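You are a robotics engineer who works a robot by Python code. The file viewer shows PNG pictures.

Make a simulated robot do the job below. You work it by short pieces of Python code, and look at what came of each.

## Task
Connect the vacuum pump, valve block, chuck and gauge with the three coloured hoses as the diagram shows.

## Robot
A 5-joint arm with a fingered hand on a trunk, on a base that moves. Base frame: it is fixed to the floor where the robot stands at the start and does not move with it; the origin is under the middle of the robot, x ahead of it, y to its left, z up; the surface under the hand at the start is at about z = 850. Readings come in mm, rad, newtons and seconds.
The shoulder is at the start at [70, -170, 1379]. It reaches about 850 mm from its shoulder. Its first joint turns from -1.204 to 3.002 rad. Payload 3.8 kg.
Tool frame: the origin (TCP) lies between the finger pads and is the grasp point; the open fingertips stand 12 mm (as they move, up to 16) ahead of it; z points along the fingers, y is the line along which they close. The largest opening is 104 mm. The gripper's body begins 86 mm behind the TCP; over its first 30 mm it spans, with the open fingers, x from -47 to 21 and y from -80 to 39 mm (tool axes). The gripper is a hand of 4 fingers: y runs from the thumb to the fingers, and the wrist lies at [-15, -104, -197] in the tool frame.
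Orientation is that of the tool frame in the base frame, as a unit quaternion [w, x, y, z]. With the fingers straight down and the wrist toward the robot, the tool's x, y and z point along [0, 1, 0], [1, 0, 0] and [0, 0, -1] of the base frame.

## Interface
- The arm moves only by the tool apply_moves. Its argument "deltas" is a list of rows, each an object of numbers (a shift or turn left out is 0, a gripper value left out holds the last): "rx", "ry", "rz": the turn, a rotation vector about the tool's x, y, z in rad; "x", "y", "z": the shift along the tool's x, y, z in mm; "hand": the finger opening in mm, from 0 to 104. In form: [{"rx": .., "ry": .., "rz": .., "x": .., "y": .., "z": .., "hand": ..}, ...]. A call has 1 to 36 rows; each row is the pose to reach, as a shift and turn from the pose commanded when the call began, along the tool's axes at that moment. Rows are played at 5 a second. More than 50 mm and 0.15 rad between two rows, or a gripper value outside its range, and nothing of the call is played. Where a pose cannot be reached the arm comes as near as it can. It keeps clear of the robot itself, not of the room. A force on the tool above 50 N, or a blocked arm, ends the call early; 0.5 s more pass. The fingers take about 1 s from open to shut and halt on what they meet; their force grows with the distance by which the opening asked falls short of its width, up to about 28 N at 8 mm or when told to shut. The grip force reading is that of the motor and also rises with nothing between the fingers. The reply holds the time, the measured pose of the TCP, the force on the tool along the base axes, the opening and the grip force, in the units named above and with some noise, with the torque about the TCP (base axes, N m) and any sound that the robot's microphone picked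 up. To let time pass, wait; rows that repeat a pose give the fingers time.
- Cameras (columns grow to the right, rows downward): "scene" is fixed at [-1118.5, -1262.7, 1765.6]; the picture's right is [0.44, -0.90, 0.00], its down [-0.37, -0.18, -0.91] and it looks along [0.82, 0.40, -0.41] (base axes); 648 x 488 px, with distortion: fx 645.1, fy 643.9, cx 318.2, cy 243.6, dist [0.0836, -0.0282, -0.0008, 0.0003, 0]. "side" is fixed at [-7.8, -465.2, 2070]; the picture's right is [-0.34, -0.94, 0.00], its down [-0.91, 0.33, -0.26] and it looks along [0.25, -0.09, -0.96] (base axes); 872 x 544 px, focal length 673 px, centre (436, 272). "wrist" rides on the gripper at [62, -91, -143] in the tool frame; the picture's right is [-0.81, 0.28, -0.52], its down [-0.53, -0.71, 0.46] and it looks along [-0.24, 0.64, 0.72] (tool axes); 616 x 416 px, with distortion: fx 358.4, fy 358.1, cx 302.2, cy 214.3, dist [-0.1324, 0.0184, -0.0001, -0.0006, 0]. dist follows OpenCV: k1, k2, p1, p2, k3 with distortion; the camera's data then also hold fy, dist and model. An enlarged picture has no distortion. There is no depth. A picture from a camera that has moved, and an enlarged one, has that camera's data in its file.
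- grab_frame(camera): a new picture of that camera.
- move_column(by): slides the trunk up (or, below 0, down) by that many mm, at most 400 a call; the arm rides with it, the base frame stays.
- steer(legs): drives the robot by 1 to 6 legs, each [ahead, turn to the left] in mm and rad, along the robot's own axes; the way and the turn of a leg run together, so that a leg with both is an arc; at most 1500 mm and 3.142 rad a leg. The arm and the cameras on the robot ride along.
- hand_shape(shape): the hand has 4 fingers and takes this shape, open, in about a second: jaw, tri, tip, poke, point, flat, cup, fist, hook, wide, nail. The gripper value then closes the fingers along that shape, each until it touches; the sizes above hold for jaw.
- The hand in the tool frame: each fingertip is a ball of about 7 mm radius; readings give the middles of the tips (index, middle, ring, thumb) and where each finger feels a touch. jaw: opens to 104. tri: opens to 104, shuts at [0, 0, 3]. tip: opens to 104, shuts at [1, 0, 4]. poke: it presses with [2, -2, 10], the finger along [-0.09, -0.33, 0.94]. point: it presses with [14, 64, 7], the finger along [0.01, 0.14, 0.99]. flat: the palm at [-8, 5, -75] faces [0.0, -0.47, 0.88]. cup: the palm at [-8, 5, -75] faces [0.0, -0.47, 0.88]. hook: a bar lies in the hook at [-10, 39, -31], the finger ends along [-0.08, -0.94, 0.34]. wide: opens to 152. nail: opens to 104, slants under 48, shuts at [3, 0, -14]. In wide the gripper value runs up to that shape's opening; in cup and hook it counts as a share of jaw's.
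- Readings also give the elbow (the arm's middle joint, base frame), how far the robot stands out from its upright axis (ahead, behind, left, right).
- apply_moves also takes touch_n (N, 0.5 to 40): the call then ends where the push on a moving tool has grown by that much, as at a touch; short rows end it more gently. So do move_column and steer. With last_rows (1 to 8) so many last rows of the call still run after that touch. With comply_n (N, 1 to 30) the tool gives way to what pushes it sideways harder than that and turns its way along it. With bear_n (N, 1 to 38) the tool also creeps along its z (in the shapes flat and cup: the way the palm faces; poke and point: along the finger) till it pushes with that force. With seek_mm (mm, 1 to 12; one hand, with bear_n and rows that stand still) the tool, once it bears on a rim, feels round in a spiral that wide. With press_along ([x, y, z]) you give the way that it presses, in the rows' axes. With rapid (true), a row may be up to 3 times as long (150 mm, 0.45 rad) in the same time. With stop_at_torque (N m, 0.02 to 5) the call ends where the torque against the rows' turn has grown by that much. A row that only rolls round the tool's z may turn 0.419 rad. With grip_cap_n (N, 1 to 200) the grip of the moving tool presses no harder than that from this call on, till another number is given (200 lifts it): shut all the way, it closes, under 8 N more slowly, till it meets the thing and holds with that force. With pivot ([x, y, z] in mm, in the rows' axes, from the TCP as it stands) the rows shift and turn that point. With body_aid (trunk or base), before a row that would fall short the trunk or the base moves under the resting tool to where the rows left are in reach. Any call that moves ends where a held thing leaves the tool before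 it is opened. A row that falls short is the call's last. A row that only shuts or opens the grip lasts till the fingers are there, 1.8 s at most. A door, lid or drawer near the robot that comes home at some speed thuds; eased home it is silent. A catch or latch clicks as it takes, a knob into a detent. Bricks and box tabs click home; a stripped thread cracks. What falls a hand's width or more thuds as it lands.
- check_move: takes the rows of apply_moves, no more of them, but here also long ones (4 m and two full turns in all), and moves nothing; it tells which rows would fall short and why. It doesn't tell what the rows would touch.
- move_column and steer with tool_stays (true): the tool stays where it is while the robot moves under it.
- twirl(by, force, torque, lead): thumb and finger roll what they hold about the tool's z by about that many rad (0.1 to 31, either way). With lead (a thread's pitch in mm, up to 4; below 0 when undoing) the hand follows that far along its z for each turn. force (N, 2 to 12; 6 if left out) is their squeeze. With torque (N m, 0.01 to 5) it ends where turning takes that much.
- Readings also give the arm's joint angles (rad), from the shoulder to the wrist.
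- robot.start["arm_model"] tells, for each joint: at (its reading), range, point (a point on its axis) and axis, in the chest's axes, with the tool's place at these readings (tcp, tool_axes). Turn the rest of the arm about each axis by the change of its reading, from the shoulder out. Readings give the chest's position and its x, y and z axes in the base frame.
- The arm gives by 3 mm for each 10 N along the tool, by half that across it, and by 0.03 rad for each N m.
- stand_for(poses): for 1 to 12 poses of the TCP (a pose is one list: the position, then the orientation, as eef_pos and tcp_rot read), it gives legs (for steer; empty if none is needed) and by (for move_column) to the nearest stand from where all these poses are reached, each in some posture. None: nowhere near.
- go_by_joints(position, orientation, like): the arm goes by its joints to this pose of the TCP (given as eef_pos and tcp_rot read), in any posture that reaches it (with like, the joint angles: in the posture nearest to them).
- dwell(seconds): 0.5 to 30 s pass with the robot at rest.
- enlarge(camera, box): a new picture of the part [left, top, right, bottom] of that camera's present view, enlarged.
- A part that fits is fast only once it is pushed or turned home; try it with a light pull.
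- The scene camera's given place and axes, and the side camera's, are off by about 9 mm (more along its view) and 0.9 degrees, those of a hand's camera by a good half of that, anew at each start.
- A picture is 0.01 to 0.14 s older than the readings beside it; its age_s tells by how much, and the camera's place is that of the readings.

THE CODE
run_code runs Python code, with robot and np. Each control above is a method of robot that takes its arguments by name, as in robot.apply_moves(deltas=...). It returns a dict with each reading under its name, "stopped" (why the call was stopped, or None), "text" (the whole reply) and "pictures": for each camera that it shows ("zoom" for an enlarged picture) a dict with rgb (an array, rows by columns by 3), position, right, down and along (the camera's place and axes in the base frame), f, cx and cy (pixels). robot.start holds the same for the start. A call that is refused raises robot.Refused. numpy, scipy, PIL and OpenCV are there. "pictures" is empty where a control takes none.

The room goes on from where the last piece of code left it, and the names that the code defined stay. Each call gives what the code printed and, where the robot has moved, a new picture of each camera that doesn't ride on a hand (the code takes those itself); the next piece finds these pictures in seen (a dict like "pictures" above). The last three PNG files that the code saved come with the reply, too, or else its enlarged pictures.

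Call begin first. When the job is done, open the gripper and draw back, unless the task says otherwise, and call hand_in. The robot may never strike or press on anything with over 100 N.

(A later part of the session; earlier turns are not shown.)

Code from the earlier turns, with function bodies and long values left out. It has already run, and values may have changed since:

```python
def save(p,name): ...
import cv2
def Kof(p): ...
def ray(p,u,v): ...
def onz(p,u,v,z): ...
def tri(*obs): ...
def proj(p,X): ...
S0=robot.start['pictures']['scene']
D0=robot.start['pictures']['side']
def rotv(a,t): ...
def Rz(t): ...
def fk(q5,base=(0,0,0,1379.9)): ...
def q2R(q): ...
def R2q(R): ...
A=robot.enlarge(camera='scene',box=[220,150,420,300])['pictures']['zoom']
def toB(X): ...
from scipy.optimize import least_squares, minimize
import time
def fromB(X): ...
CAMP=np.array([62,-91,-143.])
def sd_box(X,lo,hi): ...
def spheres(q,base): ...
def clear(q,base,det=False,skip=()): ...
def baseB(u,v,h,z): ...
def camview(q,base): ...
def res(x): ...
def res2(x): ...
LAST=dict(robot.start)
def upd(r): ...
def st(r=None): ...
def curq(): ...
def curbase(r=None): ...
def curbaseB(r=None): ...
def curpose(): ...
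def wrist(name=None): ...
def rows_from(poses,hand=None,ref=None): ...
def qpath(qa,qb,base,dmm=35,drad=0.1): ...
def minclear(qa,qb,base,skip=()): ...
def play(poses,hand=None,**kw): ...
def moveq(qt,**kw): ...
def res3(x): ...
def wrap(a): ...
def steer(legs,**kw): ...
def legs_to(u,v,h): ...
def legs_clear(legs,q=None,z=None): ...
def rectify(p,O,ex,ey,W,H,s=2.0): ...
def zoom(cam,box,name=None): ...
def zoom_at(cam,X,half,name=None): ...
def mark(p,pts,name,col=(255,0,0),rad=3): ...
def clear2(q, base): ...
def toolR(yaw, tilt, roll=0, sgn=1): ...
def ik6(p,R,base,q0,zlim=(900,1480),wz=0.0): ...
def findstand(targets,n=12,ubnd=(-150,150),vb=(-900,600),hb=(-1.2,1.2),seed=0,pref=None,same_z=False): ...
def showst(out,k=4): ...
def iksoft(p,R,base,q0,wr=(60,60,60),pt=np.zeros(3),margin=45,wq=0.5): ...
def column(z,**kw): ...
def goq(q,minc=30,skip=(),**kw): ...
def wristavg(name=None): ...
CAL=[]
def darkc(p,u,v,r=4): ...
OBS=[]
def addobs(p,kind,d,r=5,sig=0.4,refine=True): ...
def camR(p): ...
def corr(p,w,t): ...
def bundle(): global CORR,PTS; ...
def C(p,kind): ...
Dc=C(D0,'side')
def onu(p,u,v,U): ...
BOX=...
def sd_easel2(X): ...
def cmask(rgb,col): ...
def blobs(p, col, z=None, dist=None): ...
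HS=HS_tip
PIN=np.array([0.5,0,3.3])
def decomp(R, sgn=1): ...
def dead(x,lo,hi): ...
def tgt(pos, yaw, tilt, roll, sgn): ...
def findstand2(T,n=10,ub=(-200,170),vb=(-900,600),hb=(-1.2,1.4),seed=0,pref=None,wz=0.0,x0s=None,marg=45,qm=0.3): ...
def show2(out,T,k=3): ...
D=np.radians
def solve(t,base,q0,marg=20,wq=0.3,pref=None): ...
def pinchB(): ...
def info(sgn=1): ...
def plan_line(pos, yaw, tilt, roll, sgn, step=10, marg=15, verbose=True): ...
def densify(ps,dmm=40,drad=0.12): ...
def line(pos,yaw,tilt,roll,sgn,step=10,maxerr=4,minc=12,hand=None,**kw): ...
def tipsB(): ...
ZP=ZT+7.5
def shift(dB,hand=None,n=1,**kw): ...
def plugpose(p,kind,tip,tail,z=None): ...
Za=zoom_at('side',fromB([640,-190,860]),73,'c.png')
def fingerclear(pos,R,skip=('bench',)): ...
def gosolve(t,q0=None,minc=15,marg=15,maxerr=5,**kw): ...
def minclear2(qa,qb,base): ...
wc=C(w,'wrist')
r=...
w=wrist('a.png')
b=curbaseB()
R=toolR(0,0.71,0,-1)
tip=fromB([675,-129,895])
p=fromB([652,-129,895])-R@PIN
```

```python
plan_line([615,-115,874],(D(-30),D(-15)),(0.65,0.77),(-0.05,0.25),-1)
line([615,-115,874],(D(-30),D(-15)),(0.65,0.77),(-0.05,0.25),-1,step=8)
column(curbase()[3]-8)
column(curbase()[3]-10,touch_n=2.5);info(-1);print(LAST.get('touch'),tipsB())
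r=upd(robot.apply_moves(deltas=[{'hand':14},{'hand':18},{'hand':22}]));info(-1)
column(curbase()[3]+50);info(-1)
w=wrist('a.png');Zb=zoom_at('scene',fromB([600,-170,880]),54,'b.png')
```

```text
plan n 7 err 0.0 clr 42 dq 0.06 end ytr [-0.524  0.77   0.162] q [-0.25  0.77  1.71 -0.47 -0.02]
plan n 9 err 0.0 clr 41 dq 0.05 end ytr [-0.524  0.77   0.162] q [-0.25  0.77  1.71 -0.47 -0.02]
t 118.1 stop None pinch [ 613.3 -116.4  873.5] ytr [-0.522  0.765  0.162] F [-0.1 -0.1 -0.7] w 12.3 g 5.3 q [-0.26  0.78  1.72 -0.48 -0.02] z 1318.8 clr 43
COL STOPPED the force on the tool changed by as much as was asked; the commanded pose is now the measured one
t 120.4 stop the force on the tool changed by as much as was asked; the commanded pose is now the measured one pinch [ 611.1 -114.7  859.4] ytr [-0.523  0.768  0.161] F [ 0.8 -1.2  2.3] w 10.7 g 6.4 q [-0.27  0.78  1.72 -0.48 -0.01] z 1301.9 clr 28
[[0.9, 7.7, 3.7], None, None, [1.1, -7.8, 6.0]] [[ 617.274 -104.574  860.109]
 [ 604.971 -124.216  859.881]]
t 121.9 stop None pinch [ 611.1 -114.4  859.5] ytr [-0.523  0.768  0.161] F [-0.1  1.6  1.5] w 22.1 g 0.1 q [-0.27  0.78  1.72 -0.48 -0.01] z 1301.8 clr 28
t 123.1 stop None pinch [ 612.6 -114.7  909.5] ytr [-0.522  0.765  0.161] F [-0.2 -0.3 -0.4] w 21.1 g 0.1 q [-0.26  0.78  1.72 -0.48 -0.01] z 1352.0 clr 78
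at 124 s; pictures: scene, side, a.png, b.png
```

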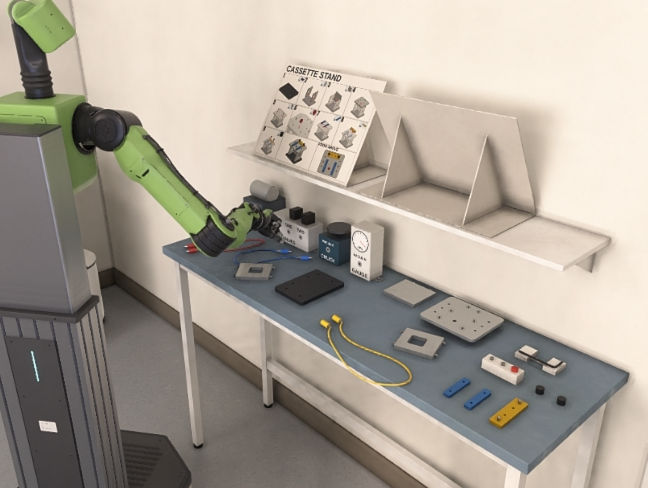

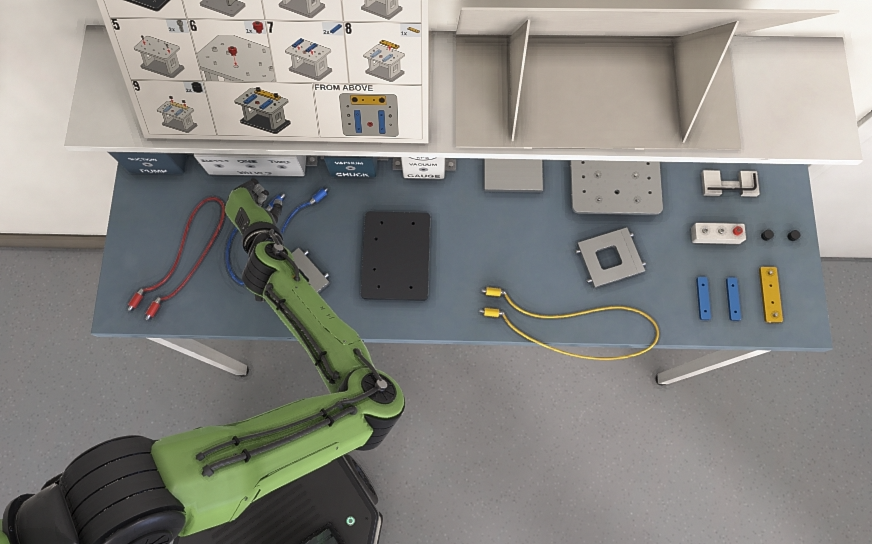

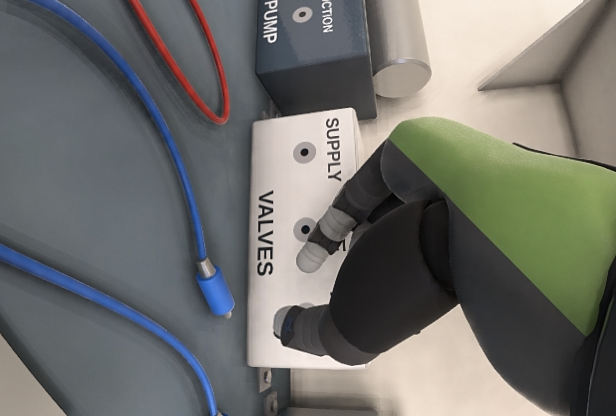

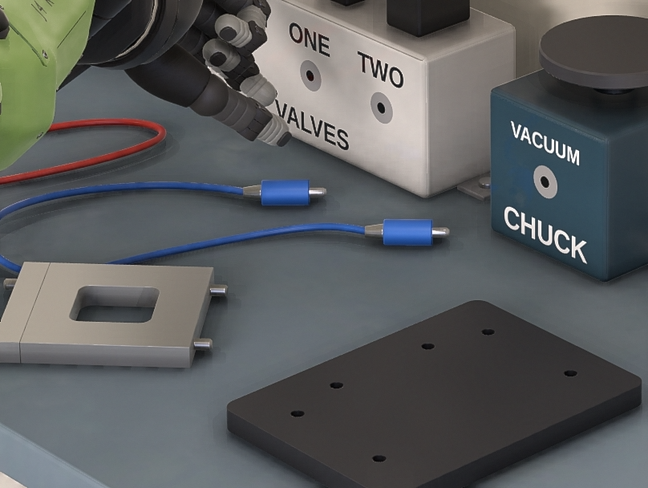

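```python
addobs(w,'wrist',dict(supply=(304,152),pump=(304,15)),r=5)
fr=[toB(onz(Dc,*px,866)).round(0) for px in [(301,247),(329,281),(286,318),(258,282)]];print(fr)
pl=[toB(onz(Dc,*px,864)).round(0) for px in [(365,211),(431,212),(428,300),(360,299)]];print(pl)
BOX['frame']=([400,-225,850],[530,-100,868]);BOX['plate']=([435,-410,850],[603,-285,865])
gosolve(tgt([480,-330,990],D(-60),(0.2,0.7),(-0.2,0.4),-1),q0=[-0.8,1.4,2.0,-0.9,1.2])
def fitplug(p,kind,col,z=None,verbose=True,dist=None):
    # body blob centre and axis; the nipple end is the one with no hose beyond it
    pc=C(p,kind);z=z or ZP;m0=cmask(p['rgb'],col).astype(np.uint8)
    dist=dist or (pc['position'][2]-z)/abs(ray(pc,p['rgb'].shape[1]/2,p['rgb'].shape[0]/2)[1][2]);ppm=p['f']/dist
    m=cv2.morphologyEx(m0,cv2.MORPH_CLOSE,np.ones((3,3),np.uint8));k=max(3,int(7*ppm))|1
    o=cv2.morphologyEx(m,cv2.MORPH_OPEN,np.ones((k,k),np.uint8) if False else cv2.getStructuringElement(cv2.MORPH_ELLIPSE,(k,k)))
    n,lab,stt,cen=cv2.connectedComponentsWithStats(m);out=[]
    for i in range(1,n):
        mi=lab==i
        if (o[mi]>0).sum()<0.6*mi.sum() or mi.sum()<100*ppm**2: continue
        cnt=max(cv2.findContours(mi.astype(np.uint8),cv2.RETR_EXTERNAL,cv2.CHAIN_APPROX_NONE)[0],key=len)[:,0].astype(float)
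        out.append(fitcyl(pc,cnt,z,m0,verbose))
    return out
def cylpts(c,a,L=25.5,r=7.5,n=24):
    a=a/np.linalg.norm(a);e1=np.cross(a,[0.1,0.2,1.]);e1/=np.linalg.norm(e1);e2=np.cross(a,e1);t=np.linspace(0,2*np.pi,n,endpoint=False)
    ring=r*(np.outer(np.cos(t),e1)+np.outer(np.sin(t),e2));return np.vstack([c+a*L/2+ring,c-a*L/2+ring])
ANG=np.linspace(0,2*np.pi,36,endpoint=False);DIRS=np.stack([np.cos(ANG),np.sin(ANG)],1)
def fitcyl(pc,cnt,z,m0,verbose=True):
    sup=(cnt@DIRS.T).max(0)+0.4;c0=onz(pc,*cnt.mean(0),z);best=None
    def f(x): return (proj(pc,cylpts(np.array([x[0],x[1],z]),np.array([np.cos(x[2]),np.sin(x[2]),0])))@DIRS.T).max(0)+x[3]-sup
    for y0 in (0,0.8,1.6,2.4):
        s=least_squares(f,[c0[0],c0[1],y0,0],loss='soft_l1')
        if best is None or s.cost<best.cost: best=s
    x=best.x;c=np.array([x[0],x[1],z]);a=np.array([np.cos(x[2]),np.sin(x[2]),0]);sc=[]
    for sg in (1,-1):
        e=proj(pc,c+sg*a*27)[0];rad=np.linalg.norm(proj(pc,c+sg*a*34)[0]-e);yy,xx=np.mgrid[:m0.shape[0],:m0.shape[1]];sc.append(m0[(xx-e[0])**2+(yy-e[1])**2<rad**2].sum())
    if sc[0]>sc[1]: a=-a
    aB=toB(a);o=(toB(c),float(np.arctan2(aB[1],aB[0])))
    if verbose: print('plug',o[0].round(1),'yaw %.1f'%np.degrees(o[1]),'rms %.2f'%np.sqrt(np.mean(best.fun**2)),'grow %.2f'%x[3],sc)
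    return o
Za=zoom_at('side',fromB([610,-170,860]),80,'c.png');BL=fitplug(Za,'side','blue')
Zb=zoom_at('scene',fromB([600,-170,880]),54,'b.png');fitplug(Zb,'scene','blue')
```

```text
[array([ 532., -170.,  866.]), array([ 467., -227.,  866.]), array([ 396., -153.,  866.]), array([463., -95., 866.])]
[array([ 607., -287.,  864.]), array([ 607., -412.,  864.]), array([ 435., -411.,  864.]), array([ 434., -286.,  864.])]
gosolve q [-1.02  1.58  2.14 -1.37  1.18] err 37.4 clr 63 finger clr 37
Traceback (most recent call last):
  File "code39", line 6, in <module>
    gosolve(tgt([480,-330,990],D(-60),(0.2,0.7),(-0.2,0.4),-1),q0=[-0.8,1.4,2.0,-0.9,1.2])
    ~~~~~~~^^^^^^^^^^^^^^^^^^^^^^^^^^^^^^^^^^^^^^^^^^^^^^^^^^^^^^^^^^^^^^^^^^^^^^^^^^^^^^^
  File "code35", line 5, in gosolve
    if e>maxerr or m[0]<minc or m[1]<3: raise Exception('bad plan')
                                        ^^^^^^^^^^^^^^^^^^^^^^^^^^^
Exception: bad plan
at 124 s; pictures: none, as the robot has not moved
```

```python
print(clear(curq(),baseB(*curbaseB()[:3],1410),True),legs_clear([[-170,0]],z=1410))
column(1410);steer([[-170,0]]);st()
def fitplug(p,kind,col,z=None,verbose=True,dist=None):
    pc=C(p,kind);z=z or ZP;m0=cmask(p['rgb'],col).astype(np.uint8)
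    dist=dist or (pc['position'][2]-z)/abs(ray(pc,p['rgb'].shape[1]/2,p['rgb'].shape[0]/2)[1][2]);ppm=p['f']/dist
    m=cv2.morphologyEx(m0,cv2.MORPH_CLOSE,np.ones((3,3),np.uint8));k=max(3,int(7*ppm))|1
    o=cv2.morphologyEx(m,cv2.MORPH_OPEN,cv2.getStructuringElement(cv2.MORPH_ELLIPSE,(k,k)))
    n,lab,stt,cen=cv2.connectedComponentsWithStats(m);out=[]
    for i in range(1,n):
        mi=lab==i
        if (o[mi]>0).sum()<0.6*mi.sum() or mi.sum()<100*ppm**2: continue
        cnt=max(cv2.findContours(mi.astype(np.uint8),cv2.RETR_EXTERNAL,cv2.CHAIN_APPROX_NONE)[0],key=len)[:,0].astype(float)
        out.append(fitcyl(pc,cnt,z,m0,verbose))
    return out
def cylpts(c,a,L=25.5,r=7.5,n=24):
    a=a/np.linalg.norm(a);e1=np.cross(a,[0.1,0.2,1.]);e1/=np.linalg.norm(e1);e2=np.cross(a,e1);t=np.linspace(0,2*np.pi,n,endpoint=False)
    ring=r*(np.outer(np.cos(t),e1)+np.outer(np.sin(t),e2));return np.vstack([c+a*L/2+ring,c-a*L/2+ring])
ANG=np.linspace(0,2*np.pi,36,endpoint=False);DIRS=np.stack([np.cos(ANG),np.sin(ANG)],1)
def fitcyl(pc,cnt,z,m0,verbose=True):
    sup=(cnt@DIRS.T).max(0)+0.4;c0=onz(pc,*cnt.mean(0),z);best=None
    def f(x): return (proj(pc,cylpts(np.array([x[0],x[1],z]),np.array([np.cos(x[2]),np.sin(x[2]),0])))@DIRS.T).max(0)+x[3]-sup
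    for y0 in (0,0.8,1.6,2.4):
        s=least_squares(f,[c0[0],c0[1],y0,0],loss='soft_l1')
        if best is None or s.cost<best.cost: best=s
    x=best.x;c=np.array([x[0],x[1],z]);a=np.array([np.cos(x[2]),np.sin(x[2]),0]);sc=[]
    for sg in (1,-1):
        e=proj(pc,c+sg*a*27)[0];rad=np.linalg.norm(proj(pc,c+sg*a*34)[0]-e);yy,xx=np.mgrid[:m0.shape[0],:m0.shape[1]];sc.append(int(m0[(xx-e[0])**2+(yy-e[1])**2<rad**2].sum()))
    if sc[0]>sc[1]: a=-a
    aB=toB(a);o=(toB(c),float(np.arctan2(aB[1],aB[0])))
    if verbose: print('plug',o[0].round(1),'yaw %.1f'%np.degrees(o[1]),'rms %.2f'%np.sqrt(np.mean(best.fun**2)),'grow %.2f'%x[3],sc)
    return o
Za=zoom_at('side',fromB([610,-170,860]),80,'c.png');BL=fitplug(Za,'side','blue')
Zb=zoom_at('scene',fromB([600,-170,880]),54,'b.png');fitplug(Zb,'scene','blue')
```

```text
{'bench': (105, 13), 'wall': (160, 10), 'shelf': (64, 18), 'bracket': (106, 16), 'easel1': (87, 18), 'pump': (152, 12), 'motor': (153, 12), 'valve': (58, 10), 'knobs': (65, 10), 'chuck': (106, 13), 'gauge': (224, 14), 'frame': (109, 14), 'plate': (171, 14), 'easel2': (280, 8)} (np.float64(64.17326880230284), array([-187.46 , -124.816,    0.632, 1410.   ]))
t 126.8 stop None posB [ 470.4 -216.   969.6] F_B [-0.7  0.1 -0.1] M [0.0, -0.02, -0.04] w 21.0 g 0.1 q [-0.267  0.784  1.728 -0.487 -0.007] baseB [-191.224 -129.23     0.633 1408.7  ]
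plug [ 639.3 -197.3  858. ] yaw -43.7 rms 1.04 grow -1.25 [279, 0]
plug [ 624.6 -114.4  858. ] yaw -41.0 rms 1.16 grow -1.20 [229, 0]
plug [ 624.7 -114.7  858. ] yaw -38.3 rms 0.76 grow -1.26 [111, 0]
plug [ 639.2 -197.3  858. ] yaw -46.4 rms 0.74 grow -1.30 [126, 0]
at 127 s; pictures: scene, side, c.png, b.png
```

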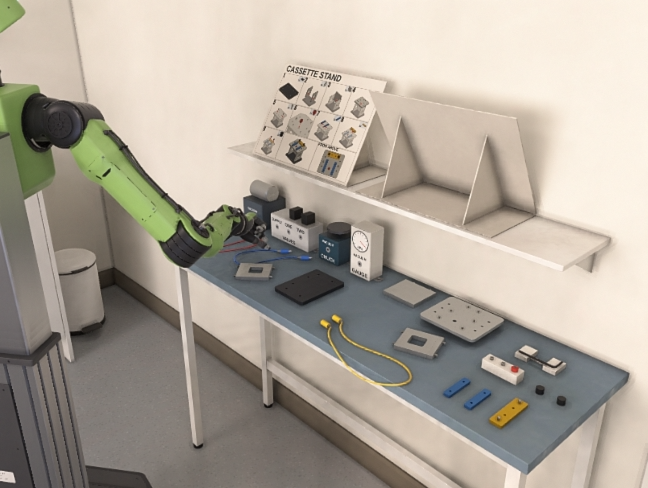

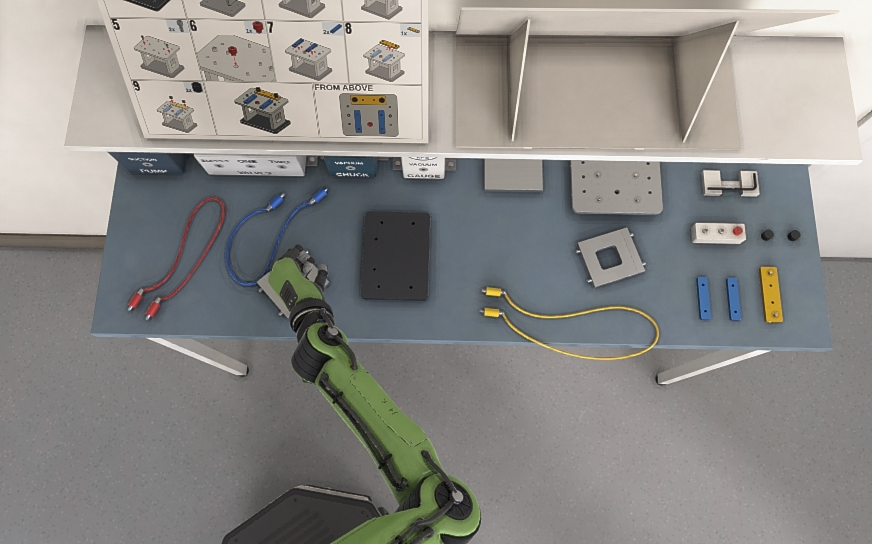

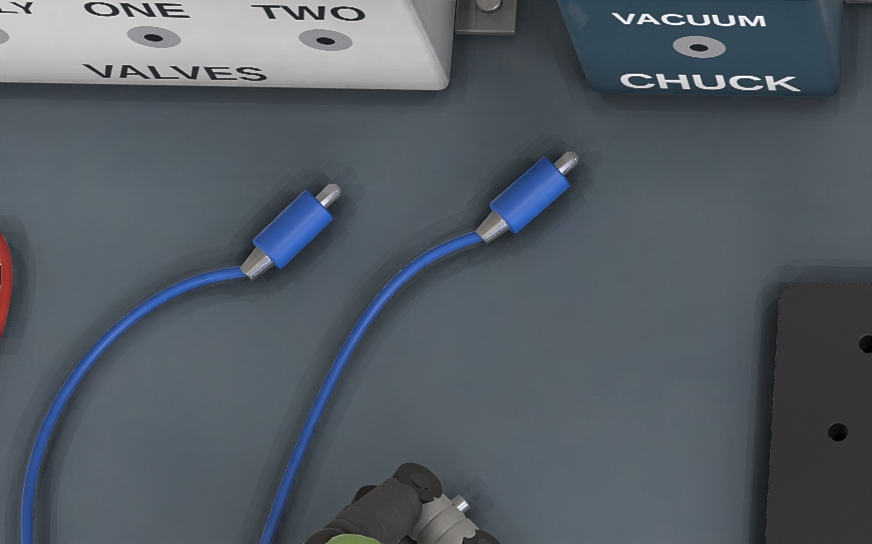

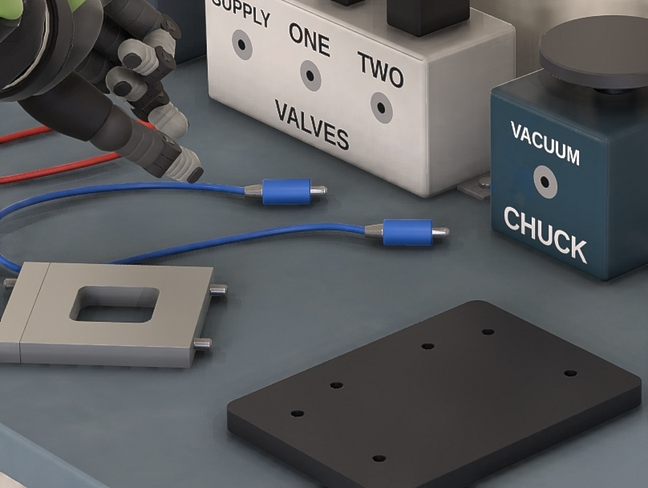

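```python
PORT={k:toB(PTS[k]) for k in('pump','supply','one','two','chuck','gauge')}
TAU=0.65
def insT(k,U,tau=TAU,roll=(-0.35,0.05)): return tgt([U,PORT[k][1],895],0,tau,roll,1)
T=[tgt([639.3,-197.3,858],D(-46),TAU,0,1),insT('chuck',660),tgt([624.6,-114.5,858],D(-41),TAU,0,1),insT('two',660)]
for t,y in ((T[0],-46),(T[2],-41)): print(fingerclear(toB(t.pos),toolR(D(y),TAU,0,1),skip=()))
t0=time.time()
x0s=[np.r_[u,v,h,np.tile([0.1,0.85,1.3,-1.4,2.4,1250],4)] for u,v,h in[(-60,130,0.6),(60,300,0.25),(100,400,0.0)]]
out=findstand2(T,n=3,pref=np.array([0,250,0.3]),wz=0.003,x0s=x0s,marg=40);show2(out,T);print(time.time()-t0)
```

```text
[-3. 11. 28. -3.  8. 11. 16. 21. 40. 26. 28. 15. 22.]
[-3. 11. 28. -3.  8. 31. 16. 21. 37. 44. 52. 32. 54.]
2.779 [ 47.366 370.019   0.378]
       [   0.237    0.903    0.964   -1.498    2.611 1267.54 ] clr 16 13 ytr [-0.8   0.65  0.  ]
       [  -0.329    1.192    1.105   -0.802    2.495 1267.219] clr 54 10 ytr [-0.    0.65 -0.3 ]
       [   0.074    0.857    1.341   -1.708    2.687 1268.507] clr 32 13 ytr [-0.72  0.65 -0.  ]
       [  -0.345    1.148    1.542   -1.208    2.524 1267.215] clr 44 13 ytr [ 0.    0.65 -0.24]
2.782 [113.276 425.587   0.223]
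       [   0.193    0.9      1.108   -1.496    2.544 1257.568] clr 16 13 ytr [-0.8   0.65  0.  ]
       [  -0.284    1.191    1.138   -0.709    2.394 1258.923] clr 54 10 ytr [-0.    0.65 -0.29]
       [   0.021    0.868    1.482   -1.696    2.624 1256.346] clr 32 13 ytr [-0.72  0.65 -0.  ]
       [  -0.393    1.195    1.622   -1.133    2.511 1257.353] clr 44 13 ytr [-0.    0.65 -0.23]
2.792 [-10.936 348.863   0.466]
       [   0.38     0.976    0.87    -1.555    2.53  1208.167] clr 16 13 ytr [-0.8   0.65  0.  ]
       [  -0.218    1.192    0.996   -0.833    2.405 1241.498] clr 54 10 ytr [-0.    0.65 -0.35]
       [   0.201    0.889    1.19    -1.706    2.641 1243.231] clr 32 13 ytr [-0.72  0.65 -0.  ]
       [  -0.24     1.16     1.449   -1.261    2.441 1236.305] clr 49 13 ytr [ 0.    0.65 -0.31]
25.732176065444946
at 127 s; pictures: none, as the robot has not moved
```

```python
print('knob top',toB(tri((C(CAL[3],'wrist'),278,43),(C(A,'scene'),277,214))[0]))
SB=out[0][1].copy()
lg=legs_to(*SB[:3]);print(lg)
for qt in ([-0.7,0.9,2.2,-1.3,2.3],[-0.5,0.8,2.2,-1.5,2.3],[-0.6,1.0,2.3,-1.2,2.3],[-0.3,0.9,2.1,-1.3,2.4]):
    qt=np.array(qt);p,R,J=fk(qt,(0,0,0,1409));print(qt,p.round(0),J[3].round(0),minclear(curq(),qt,curbase()).round(0),legs_clear(lg,q=qt)[0].round(0),robot.check_move(deltas=rows_from(qpath(curq(),qt,curbase())[:36]))['text'][:60])
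```

```text
knob top [ 692.94  -142.384  971.123]
[[0, np.float64(0.4915223538532434)], [np.float64(553.3308466788595), 0], [0, np.float64(-0.7470279881578223)]]
[-0.7  0.9  2.2 -1.3  2.3] [ 299. -399.  951.] [ 202. -323. 1138.] 64.0 84.0 every row is in reach
fingertips at the last pose, as now be
[-0.5  0.8  2.2 -1.5  2.3] [ 340. -404.  976.] [ 247. -310. 1156.] 71.0 89.0 every row is in reach
fingertips at the last pose, as now be
[-0.6  1.   2.3 -1.2  2.3] [ 379. -364. 1023.] [ 232. -315. 1185.] 88.0 58.0 every row is in reach
fingertips at the last pose, as now be
[-0.3  0.9  2.1 -1.3  2.4] [ 454. -435. 1052.] [ 306. -343. 1192.] 90.0 1.0 every row is in reach
fingertips at the last pose, as now be
at 127 s; pictures: scene, side
```

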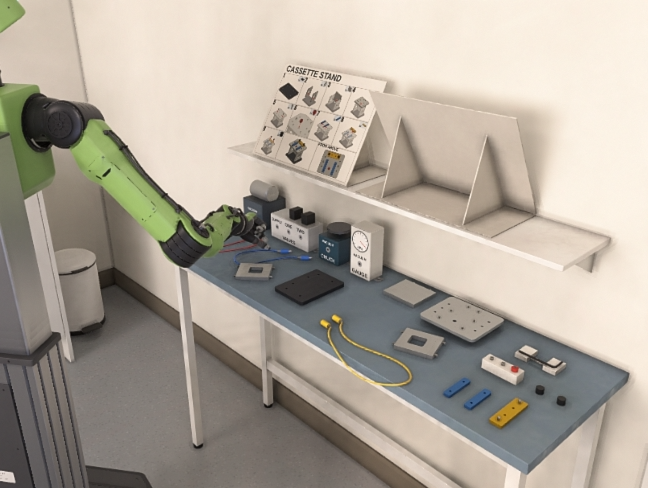

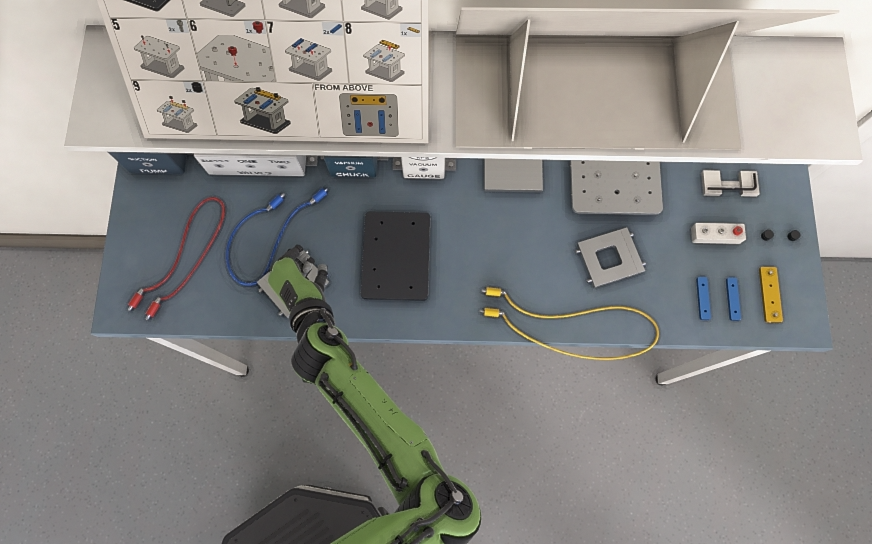

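```python
QT=np.array([-0.5,0.8,2.2,-1.5,2.3])
goq(QT,minc=40);st()
lg=legs_to(*SB[:3]);print(legs_clear(lg))
steer(lg[:2]);st()
steer([[0,SB[2]-curbaseB()[2]]]);st()
Za=zoom_at('side',fromB([610,-170,860]),80,'c.png')
```

```text
t 132.8 stop None posB [ 324.5 -252.1  977.2] F_B [-0.5 -0.3 -1.3] M [-0.01, 0.0, -0.01] w 21.0 g 0.1 q [-0.501  0.805  2.204 -1.506  2.302] baseB [-188.114 -126.738    0.634 1408.8  ]
(np.float64(87.61348859277035), array([  47.366,  370.019,    0.378, 1408.8  ]))
t 137.8 stop None posB [559.2 507.6 977.1] F_B [ 0.1 -0.2  0. ] M [-0.01, -0.01, 0.0] w 21.0 g 0.1 q [-0.501  0.806  2.206 -1.508  2.304] baseB [  47.975  375.723    1.125 1407.3  ]
t 140.3 stop None posB [511.  122.1 977.6] F_B [-0.5 -0.2  0.2] M [0.0, 0.0, 0.0] w 21.0 g 0.1 q [-0.501  0.803  2.206 -1.508  2.302] baseB [  47.281  375.025    0.372 1407.8  ]
at 140 s; pictures: scene, side, c.png
```

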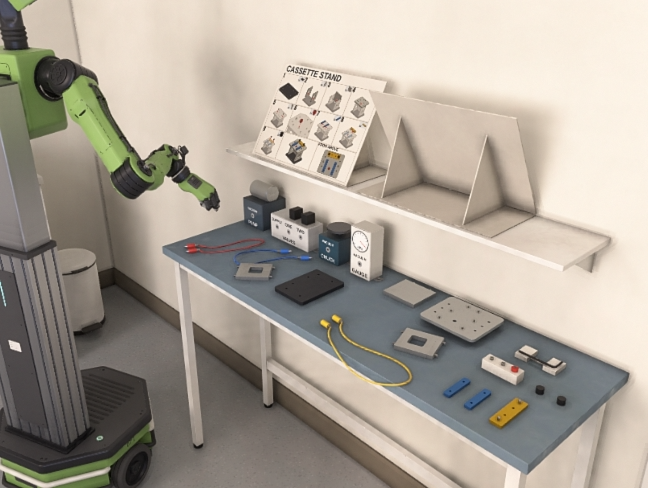

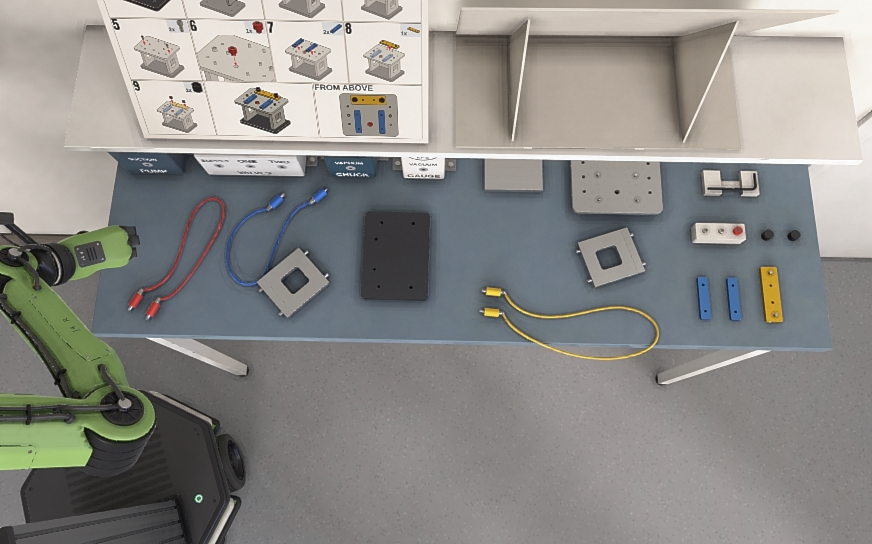

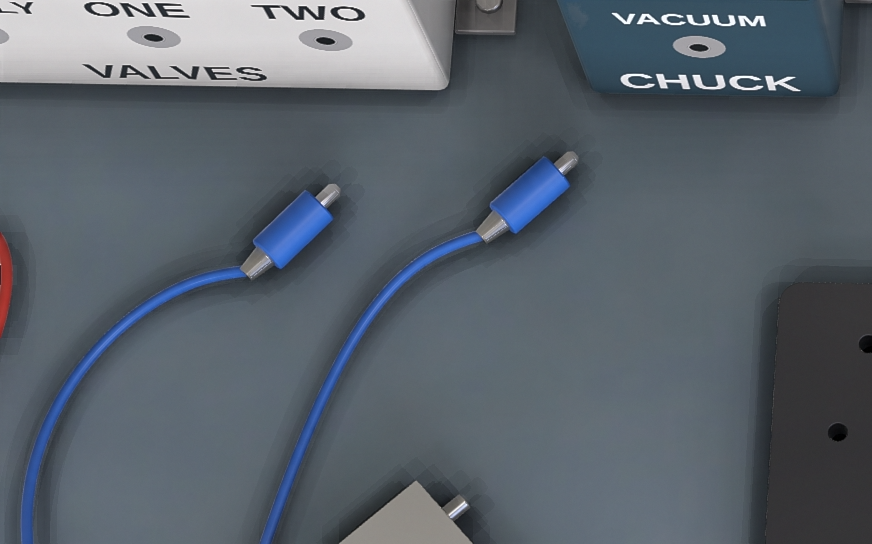

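```python
def plan_qz(q1,z1,n):
    b=curbase();q0=curq();z0=b[3];steps=[];worst=1e9
    def cl(qa,qb,za,zb):
        return min(clear(qa+(qb-qa)*t,(b[0],b[1],b[2],za+(zb-za)*t)).min() for t in np.linspace(0,1,12))
    for k in range(n):
        qa,qb=q0+(q1-q0)*k/n,q0+(q1-q0)*(k+1)/n;za,zb=z0+(z1-z0)*k/n,z0+(z1-z0)*(k+1)/n
        c1=min(cl(qa,qb,za,za),cl(qb,qb,za,zb));c2=min(cl(qa,qa,za,zb),cl(qa,qb,zb,zb))
        steps+=[('q',qb),('z',zb)] if c1>=c2 else [('z',zb),('q',qb)];worst=min(worst,max(c1,c2))
    return steps,worst
def moveqz(q1,z1,minc=15,want=40):
    q1=np.array(q1,float);best=None
    for n in (1,2,3,4,6,8):
        s,c=plan_qz(q1,z1,n)
        if best is None or c>best[1]+4: best=(s,c)
        if c>=want: break
    print('moveqz steps',len(best[0]),'clr %.0f'%best[1])
    if best[1]<minc: raise Exception('bad plan')
    for k,v in best[0]:
        r=moveq(v) if k=='q' else column(v)
        if r and r['stopped']: raise Exception('stopped')
def zscan(T,q0,zs=range(1160,1420,20),marg=12):
    b=curbaseB()
    for z in zs:
        bb=baseB(*b[:3],z);s=''
        for t in T:
            q,e=solve(t,bb,np.array(q0,float),marg=marg);s+=' | %s e%.1f c%.0f %s'%(q.round(2),e,clear2(q,bb).min(),np.array(decomp(fk(q,bb)[1],t.sgn)).round(2))
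        print(z,s)
zscan([tgt([639.3,-197.3,858],D(-46),(0.55,0.7),0,1),tgt([639.3,-197.3,890],D(-46),(0.55,0.7),(-0.1,0.1),1)],SB[3:8],range(1220,1330,20))
bb=baseB(*curbaseB()[:3],1268)
qh,e=solve(tgt([600,-200,915],D(-40),(0.55,0.7),(-0.1,0.1),1),bb,SB[3:8]);print(qh,e)
moveqz(qh,1268);info()
w=wrist('a.png');Zb=zoom_at('scene',fromB([620,-190,880]),54,'b.png')
```

```text
1220  | [ 0.22  0.96  1.08 -1.6   2.62] e3.8 c10 [-0.81  0.71 -0.02] | [ 0.23  1.    1.14 -1.7   2.54] e0.0 c19 [-0.8   0.68 -0.08]
1240  | [ 0.21  0.94  1.05 -1.55  2.64] e0.8 c14 [-0.8  0.7 -0. ] | [ 0.23  0.97  1.1  -1.65  2.56] e0.0 c20 [-0.8   0.67 -0.06]
1260  | [ 0.26  0.91  0.95 -1.5   2.58] e0.0 c15 [-0.8   0.64  0.  ] | [ 0.24  0.95  1.05 -1.59  2.57] e0.0 c21 [-0.8   0.66 -0.04]
1280  | [ 0.35  0.88  0.81 -1.45  2.48] e0.9 c15 [-0.8   0.55  0.  ] | [ 0.24  0.93  1.   -1.54  2.6 ] e0.0 c23 [-0.8   0.66 -0.01]
1300  | [ 0.35  0.86  0.76 -1.39  2.49] e4.4 c19 [-0.79  0.55  0.02] | [ 0.24  0.9   0.95 -1.47  2.62] e0.0 c26 [-0.8   0.66  0.02]
1320  | [ 0.36  0.85  0.7  -1.33  2.5 ] e8.2 c24 [-0.78  0.54  0.04] | [ 0.25  0.88  0.89 -1.4   2.65] e0.0 c31 [-0.8   0.67  0.06]
[-0.004  1.015  1.278 -1.665  2.654] 13.643921313105523
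moveqz steps 8 clr 23
t 149.4 stop None pinch [ 605.4 -197.5  908.6] ytr [-0.731  0.733 -0.162] F [-0.8 -0.6  0.2] w 21.0 g 0.1 q [-0.01  1.01  1.28 -1.66  2.67] z 1270.3 clr 57
at 149 s; pictures: scene, side, a.png, b.png
```

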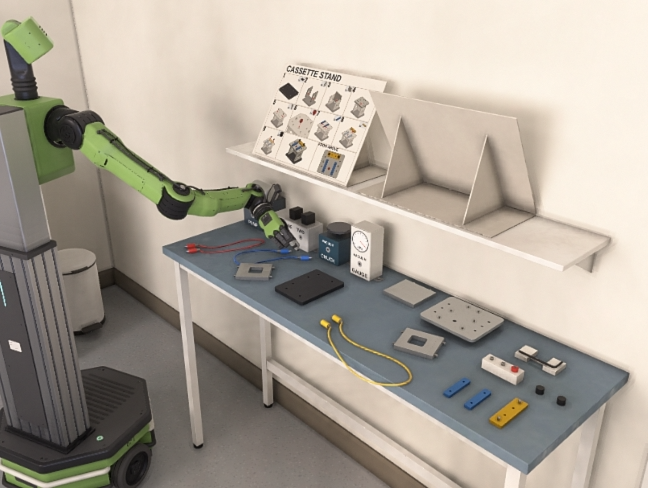

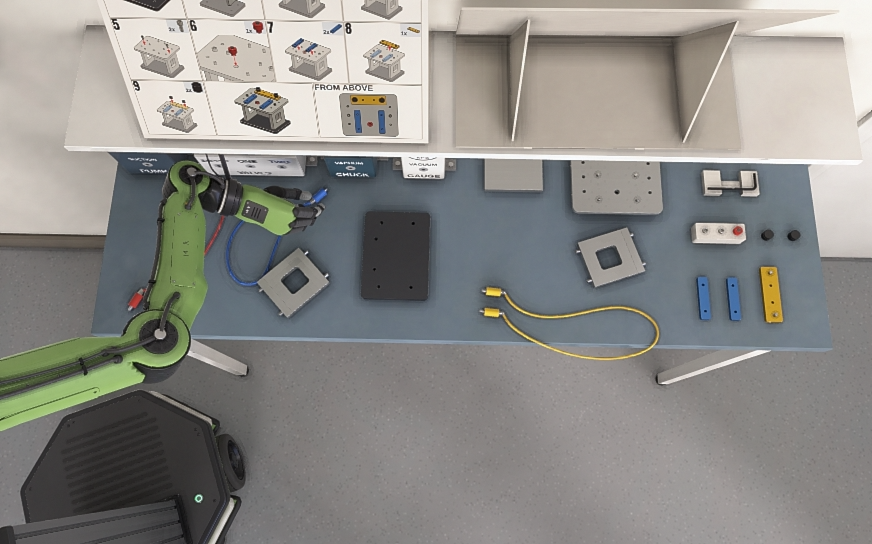

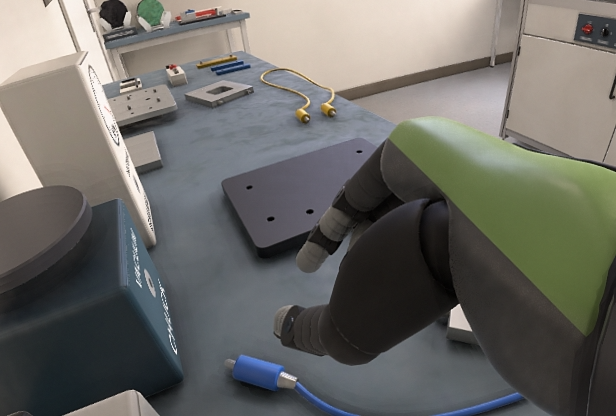

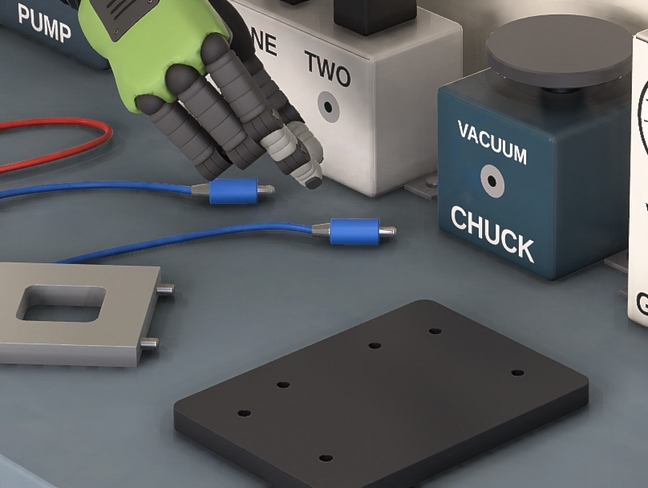

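```python
def cylpts(c,a,L=25.0,r=7.3,n=24):
    a=a/np.linalg.norm(a);e1=np.cross(a,[0.1,0.2,1.]);e1/=np.linalg.norm(e1);e2=np.cross(a,e1);t=np.linspace(0,2*np.pi,n,endpoint=False)
    ring=r*(np.outer(np.cos(t),e1)+np.outer(np.sin(t),e2));return np.vstack([c+a*L/2+ring,c-a*L/2+ring])
ZPRIOR={}
def bundle(verbose=True):
    global CORR,PTS
    names=sorted({o[2] for o in OBS});pics=[];
    for o in OBS:
        if o[1]=='wrist' and not any(o[0] is p for p in pics): pics.append(o[0])
    X0=[]
    for n in names:
        ob=[(o[0],o[3],o[4]) for o in OBS if o[2]==n];X0.append(PTS[n] if n in PTS else (tri(*ob)[0] if len(ob)>1 else onz(*ob[0],858)))
    kinds=['wrist','scene','side'];N=len(names);pidx={id(p):i for i,p in enumerate(pics)}
    groups={}
    for o in OBS: groups.setdefault(id(o[0]),[]).append(o)
    def f(x,det=False):
        out=[]
        for key,g in groups.items():
            p,kd=g[0][:2];c=x[6*kinds.index(kd):][:6]
            if kd=='wrist': c=c+x[18+3*N+6*pidx[key]:][:6]
            pc=corr(p,c[:3]/1000,c[3:]);X=np.array([x[18+3*names.index(o[2]):][:3] for o in g]);uv=proj(pc,X)
            for o,u in zip(g,uv):
                e=(u-[o[3],o[4]])/o[5];out+=list(e)
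                if det and np.abs(e).max()>2: print('  res',kd,o[2],e*o[5])
        out+=list(x[:3]/6)+list(x[3:6]/4)
        for k in (6,12): out+=list(x[k:k+3]/12)+list(x[k+3:k+6]/9)
        for i in range(len(pics)): y=x[18+3*N+6*i:][:6];out+=list(y[:3]/1.5)+list(y[3:]/0.4)
        for n,z in ZPRIOR.items(): out.append((x[18+3*names.index(n)+2]-z)/0.4)
        return np.array(out)
    x0=np.r_[np.concatenate([CORR[k] for k in kinds]),np.ravel(X0),np.zeros(6*len(pics))]
    s=least_squares(f,x0,method='lm');f(s.x,True)
    sd=np.sqrt(np.diag(np.linalg.inv(s.jac.T@s.jac)))
    print('cost',s.cost,'nobs',len(OBS))
    CORR={k:s.x[6*i:6*i+6] for i,k in enumerate(kinds)}
    for i,k in enumerate(kinds): print(k,CORR[k],sd[6*i:6*i+6])
    PTS={n:s.x[18+3*i:21+3*i] for i,n in enumerate(names)}
    for i,n in enumerate(names):
        if verbose and n[0]!='h': print(n,toB(PTS[n]).round(1),sd[18+3*i:21+3*i].round(1))
addobs(w,'wrist',dict(h2=(249,187),h1=(270,219),h3=(310,211),h6=(359,151)),r=5)
for p,kd,dist in ((Za,'side',None),(Zb,'scene',None),(w,'wrist',190)):
    for c,y in fitplug(p,kd,'blue',dist=dist):
        nm='pb2' if c[1]<-160 else 'pb1';uv=proj(C(p,kd),fromB(c))[0];OBS.append((p,kd,nm,uv[0],uv[1],0.7));ZPRIOR[nm]=858
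bundle()
```

```text
plug [ 639.3 -197.2  858. ] yaw -43.6 rms 1.10 grow -0.18 [0, 285]
plug [ 624.5 -114.3  858. ] yaw -40.9 rms 1.15 grow -0.12 [244, 0]
plug [ 624.3 -115.   858. ] yaw -42.4 rms 0.78 grow -0.71 [0, 125]
plug [ 639.1 -197.4  858. ] yaw -45.6 rms 0.79 grow -0.66 [131, 0]
plug [ 640.5 -194.7  858. ] yaw -44.4 rms 0.47 grow -1.21 [72, 0]
cost 14.537477137560584 nobs 66
wrist [-3.428  4.684  3.127 -0.266 -2.677  2.723] [1.766 1.99  1.793 0.697 0.662 0.592]
scene [-10.617  -1.341   4.024   6.313   1.001   2.171] [2.708 2.125 3.284 4.366 5.513 5.162]
side [ 0.1   -3.658  4.084  0.877  1.552 -3.128] [5.588 4.573 1.61  5.673 7.093 3.505]
chuck [ 681.1 -258.9  895.9] [0.6 0.5 0.6]
gauge [ 681.6 -396.7  895.7] [0.6 0.6 0.6]
one [681.7 -68.5 895.6] [0.7 0.4 0.6]
pb1 [ 625.4 -113.6  857.9] [0.6 0.5 0.4]
pb2 [ 640.2 -196.5  857.9] [0.4 0.4 0.3]
pump [681.  127.8 895.6] [1.1 0.8 1. ]
supply [681.7  -8.4 895.5] [0.9 0.5 0.7]
two [ 681.7 -128.5  895.5] [0.7 0.4 0.6]
at 149 s; pictures: none, as the robot has not moved
```

```python
PORT={k:toB(PTS[k]) for k in('pump','supply','one','two','chuck','gauge')}
column(1258)
r=upd(robot.apply_moves(deltas=[{'hand':24}]))
line([640,-196.6,882],D(-45),(0.58,0.68),(-0.08,0.05),1,step=8,touch_n=5,minc=10)
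line([640,-196.6,866],D(-45),(0.58,0.68),(-0.01,0.01),1,step=4,touch_n=3,minc=10)
w=wrist('a.png');Zb=zoom_at('scene',fromB([620,-190,900]),54,'b.png');fitplug(w,'wrist','blue',dist=190);print(tipsB())
```

```text
plan n 5 err 0.0 clr 28 dq 0.05 end ytr [-0.785  0.68  -0.034] q [ 0.21  0.95  1.07 -1.58  2.59]
t 152.9 stop None pinch [ 638.3 -196.3  880.8] ytr [-0.782  0.682 -0.037] F [-0.9  0.2 -0.8] w 22.7 g 0.1 q [ 0.2   0.95  1.08 -1.58  2.6 ] z 1255.4 clr 29
plan n 4 err 0.2 clr 21 dq 0.01 end ytr [-0.786  0.68  -0.01 ] q [ 0.21  0.93  1.03 -1.53  2.61]
t 154.0 stop None pinch [ 640.5 -196.5  865.8] ytr [-0.784  0.679 -0.008] F [-0.2  0.5  0.3] w 22.7 g 0.1 q [ 0.22  0.93  1.03 -1.53  2.61] z 1255.4 clr 21
plug [ 641.7 -195.6  858. ] yaw 143.1 rms 1.95 grow -2.56 [0, 0]
plug [ 623.3 -116.2  858. ] yaw 146.2 rms 4.34 grow -8.33 [0, 0]
[[ 626.934 -210.149  864.51 ]
 [ 654.536 -182.021  865.206]]
at 154 s; pictures: scene, side, a.png, b.png
```

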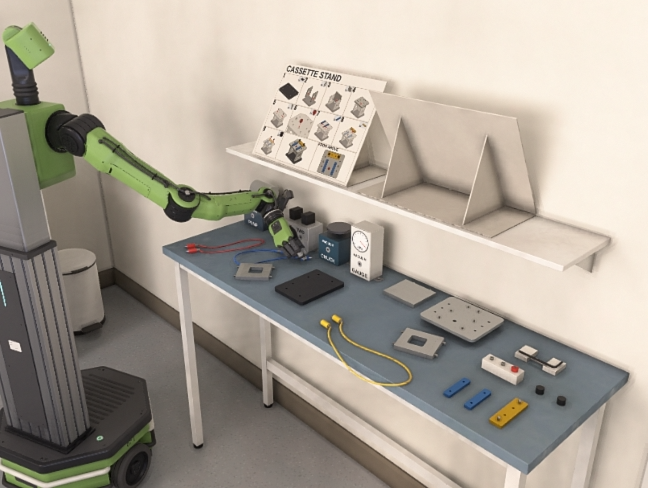

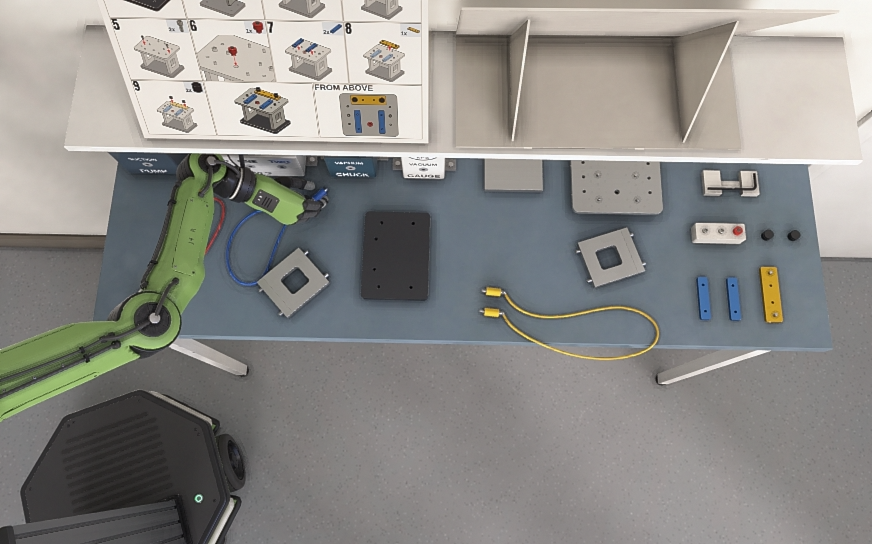

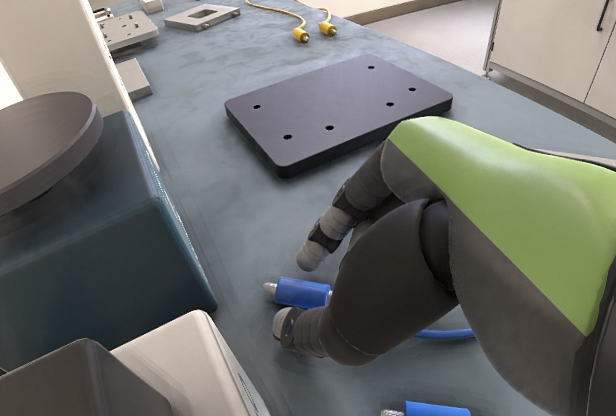

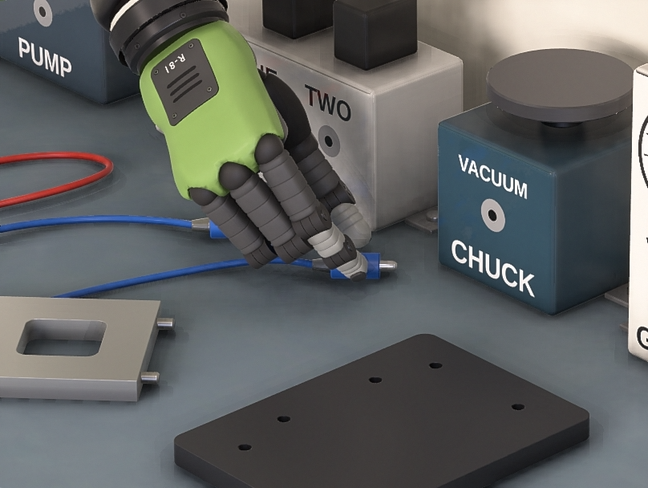

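```python
def avec(y): return np.array([np.cos(y),np.sin(y),0])
c=np.array([640,-196.6,858.])-1.5*avec(D(-45))
line([c[0],c[1],856.5],D(-45),(0.58,0.68),(-0.01,0.01),1,step=1.5,touch_n=2.5,minc=8);print(LAST.get('touch'),tipsB())
shift([0,0,0.4])
r=upd(robot.apply_moves(deltas=[{'hand':0}],grip_cap_n=10));info();print(r['fingertips'],r.get('touch'))
GR=curpose()
shift([0,0,6],n=2);info();print(LAST['fingertips'],LAST.get('touch'))
w=wrist('a.png')
r=upd(robot.apply_moves(deltas=[{'hand':0}]*3,grip_cap_n=200));info();print(r['fingertips'],r.get('touch'))
Zw=zoom('wrist',[230,240,380,341],'b.png');Zb=zoom_at('scene',fromB([620,-190,900]),54,'c.png')
```

```text
plan n 7 err 0.0 clr 15 dq 0.01 end ytr [-0.785  0.678  0.001] q [ 0.21  0.92  1.01 -1.51  2.62]
STOPPED stopped in row 7: the force on the tool changed by as much as was asked; the commanded pose now lies on the row's line, as far along as the tool got
t 155.9 stop stopped in row 7: the force on the tool changed by as much as was asked; the commanded pose now lies on the row's line, as far along as the tool got pinch [ 641.  -195.   859.8] ytr [-0.788  0.669 -0.   ] F [-0.  -1.   0.6] w 22.9 g 0.2 q [ 0.22  0.92  1.01 -1.52  2.61] z 1255.4 clr 17
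[None, None, None, [-5.3, -20.9, 11.0]] [[ 627.827 -209.18   859.951]
 [ 655.125 -181.18   860.219]]
t 157.4 stop None pinch [ 639.8 -196.3  858.9] ytr [-0.788  0.669 -0.   ] F [0.4 0.7 1.4] w 8.2 g 4.7 q [ 0.22  0.92  1.01 -1.52  2.61] z 1255.4 clr 17
[[0.7, 9.3, 3.6], [-9.2, -3.6, -49.1], [-24.8, -6.9, -56.6], [0.8, -12.9, 2.8]] [[0.3, 4.5, 4.5], None, None, [-1.2, -10.4, 4.3]]
t 158.4 stop None pinch [ 641.6 -196.1  863.9] ytr [-0.789  0.67  -0.008] F [0.1 0.  0. ] w 10.5 g 4.8 q [ 0.23  0.92  1.01 -1.53  2.6 ] z 1255.4 clr 20
[[0.6, 10.2, 4.0], [-8.5, -3.0, -56.4], [-25.3, -5.7, -62.6], [0.7, -14.5, 3.6]] [[0.4, 4.6, 4.6], None, None, [0.1, -8.9, 3.9]]
t 159.3 stop None pinch [ 641.6 -196.2  864. ] ytr [-0.791  0.669 -0.007] F [-0.5 -0.3  0.8] w 8.3 g 12.4 q [ 0.23  0.92  1.01 -1.53  2.6 ] z 1255.4 clr 20
[[1.2, 8.5, 3.8], [-8.8, -2.4, -57.1], [-25.3, -3.6, -65.2], [0.7, -14.5, 3.6]] [[0.3, 3.8, 4.7], None, None, [-1.1, -8.3, 3.2]]
at 159 s; pictures: scene, side, a.png, b.png, c.png
```

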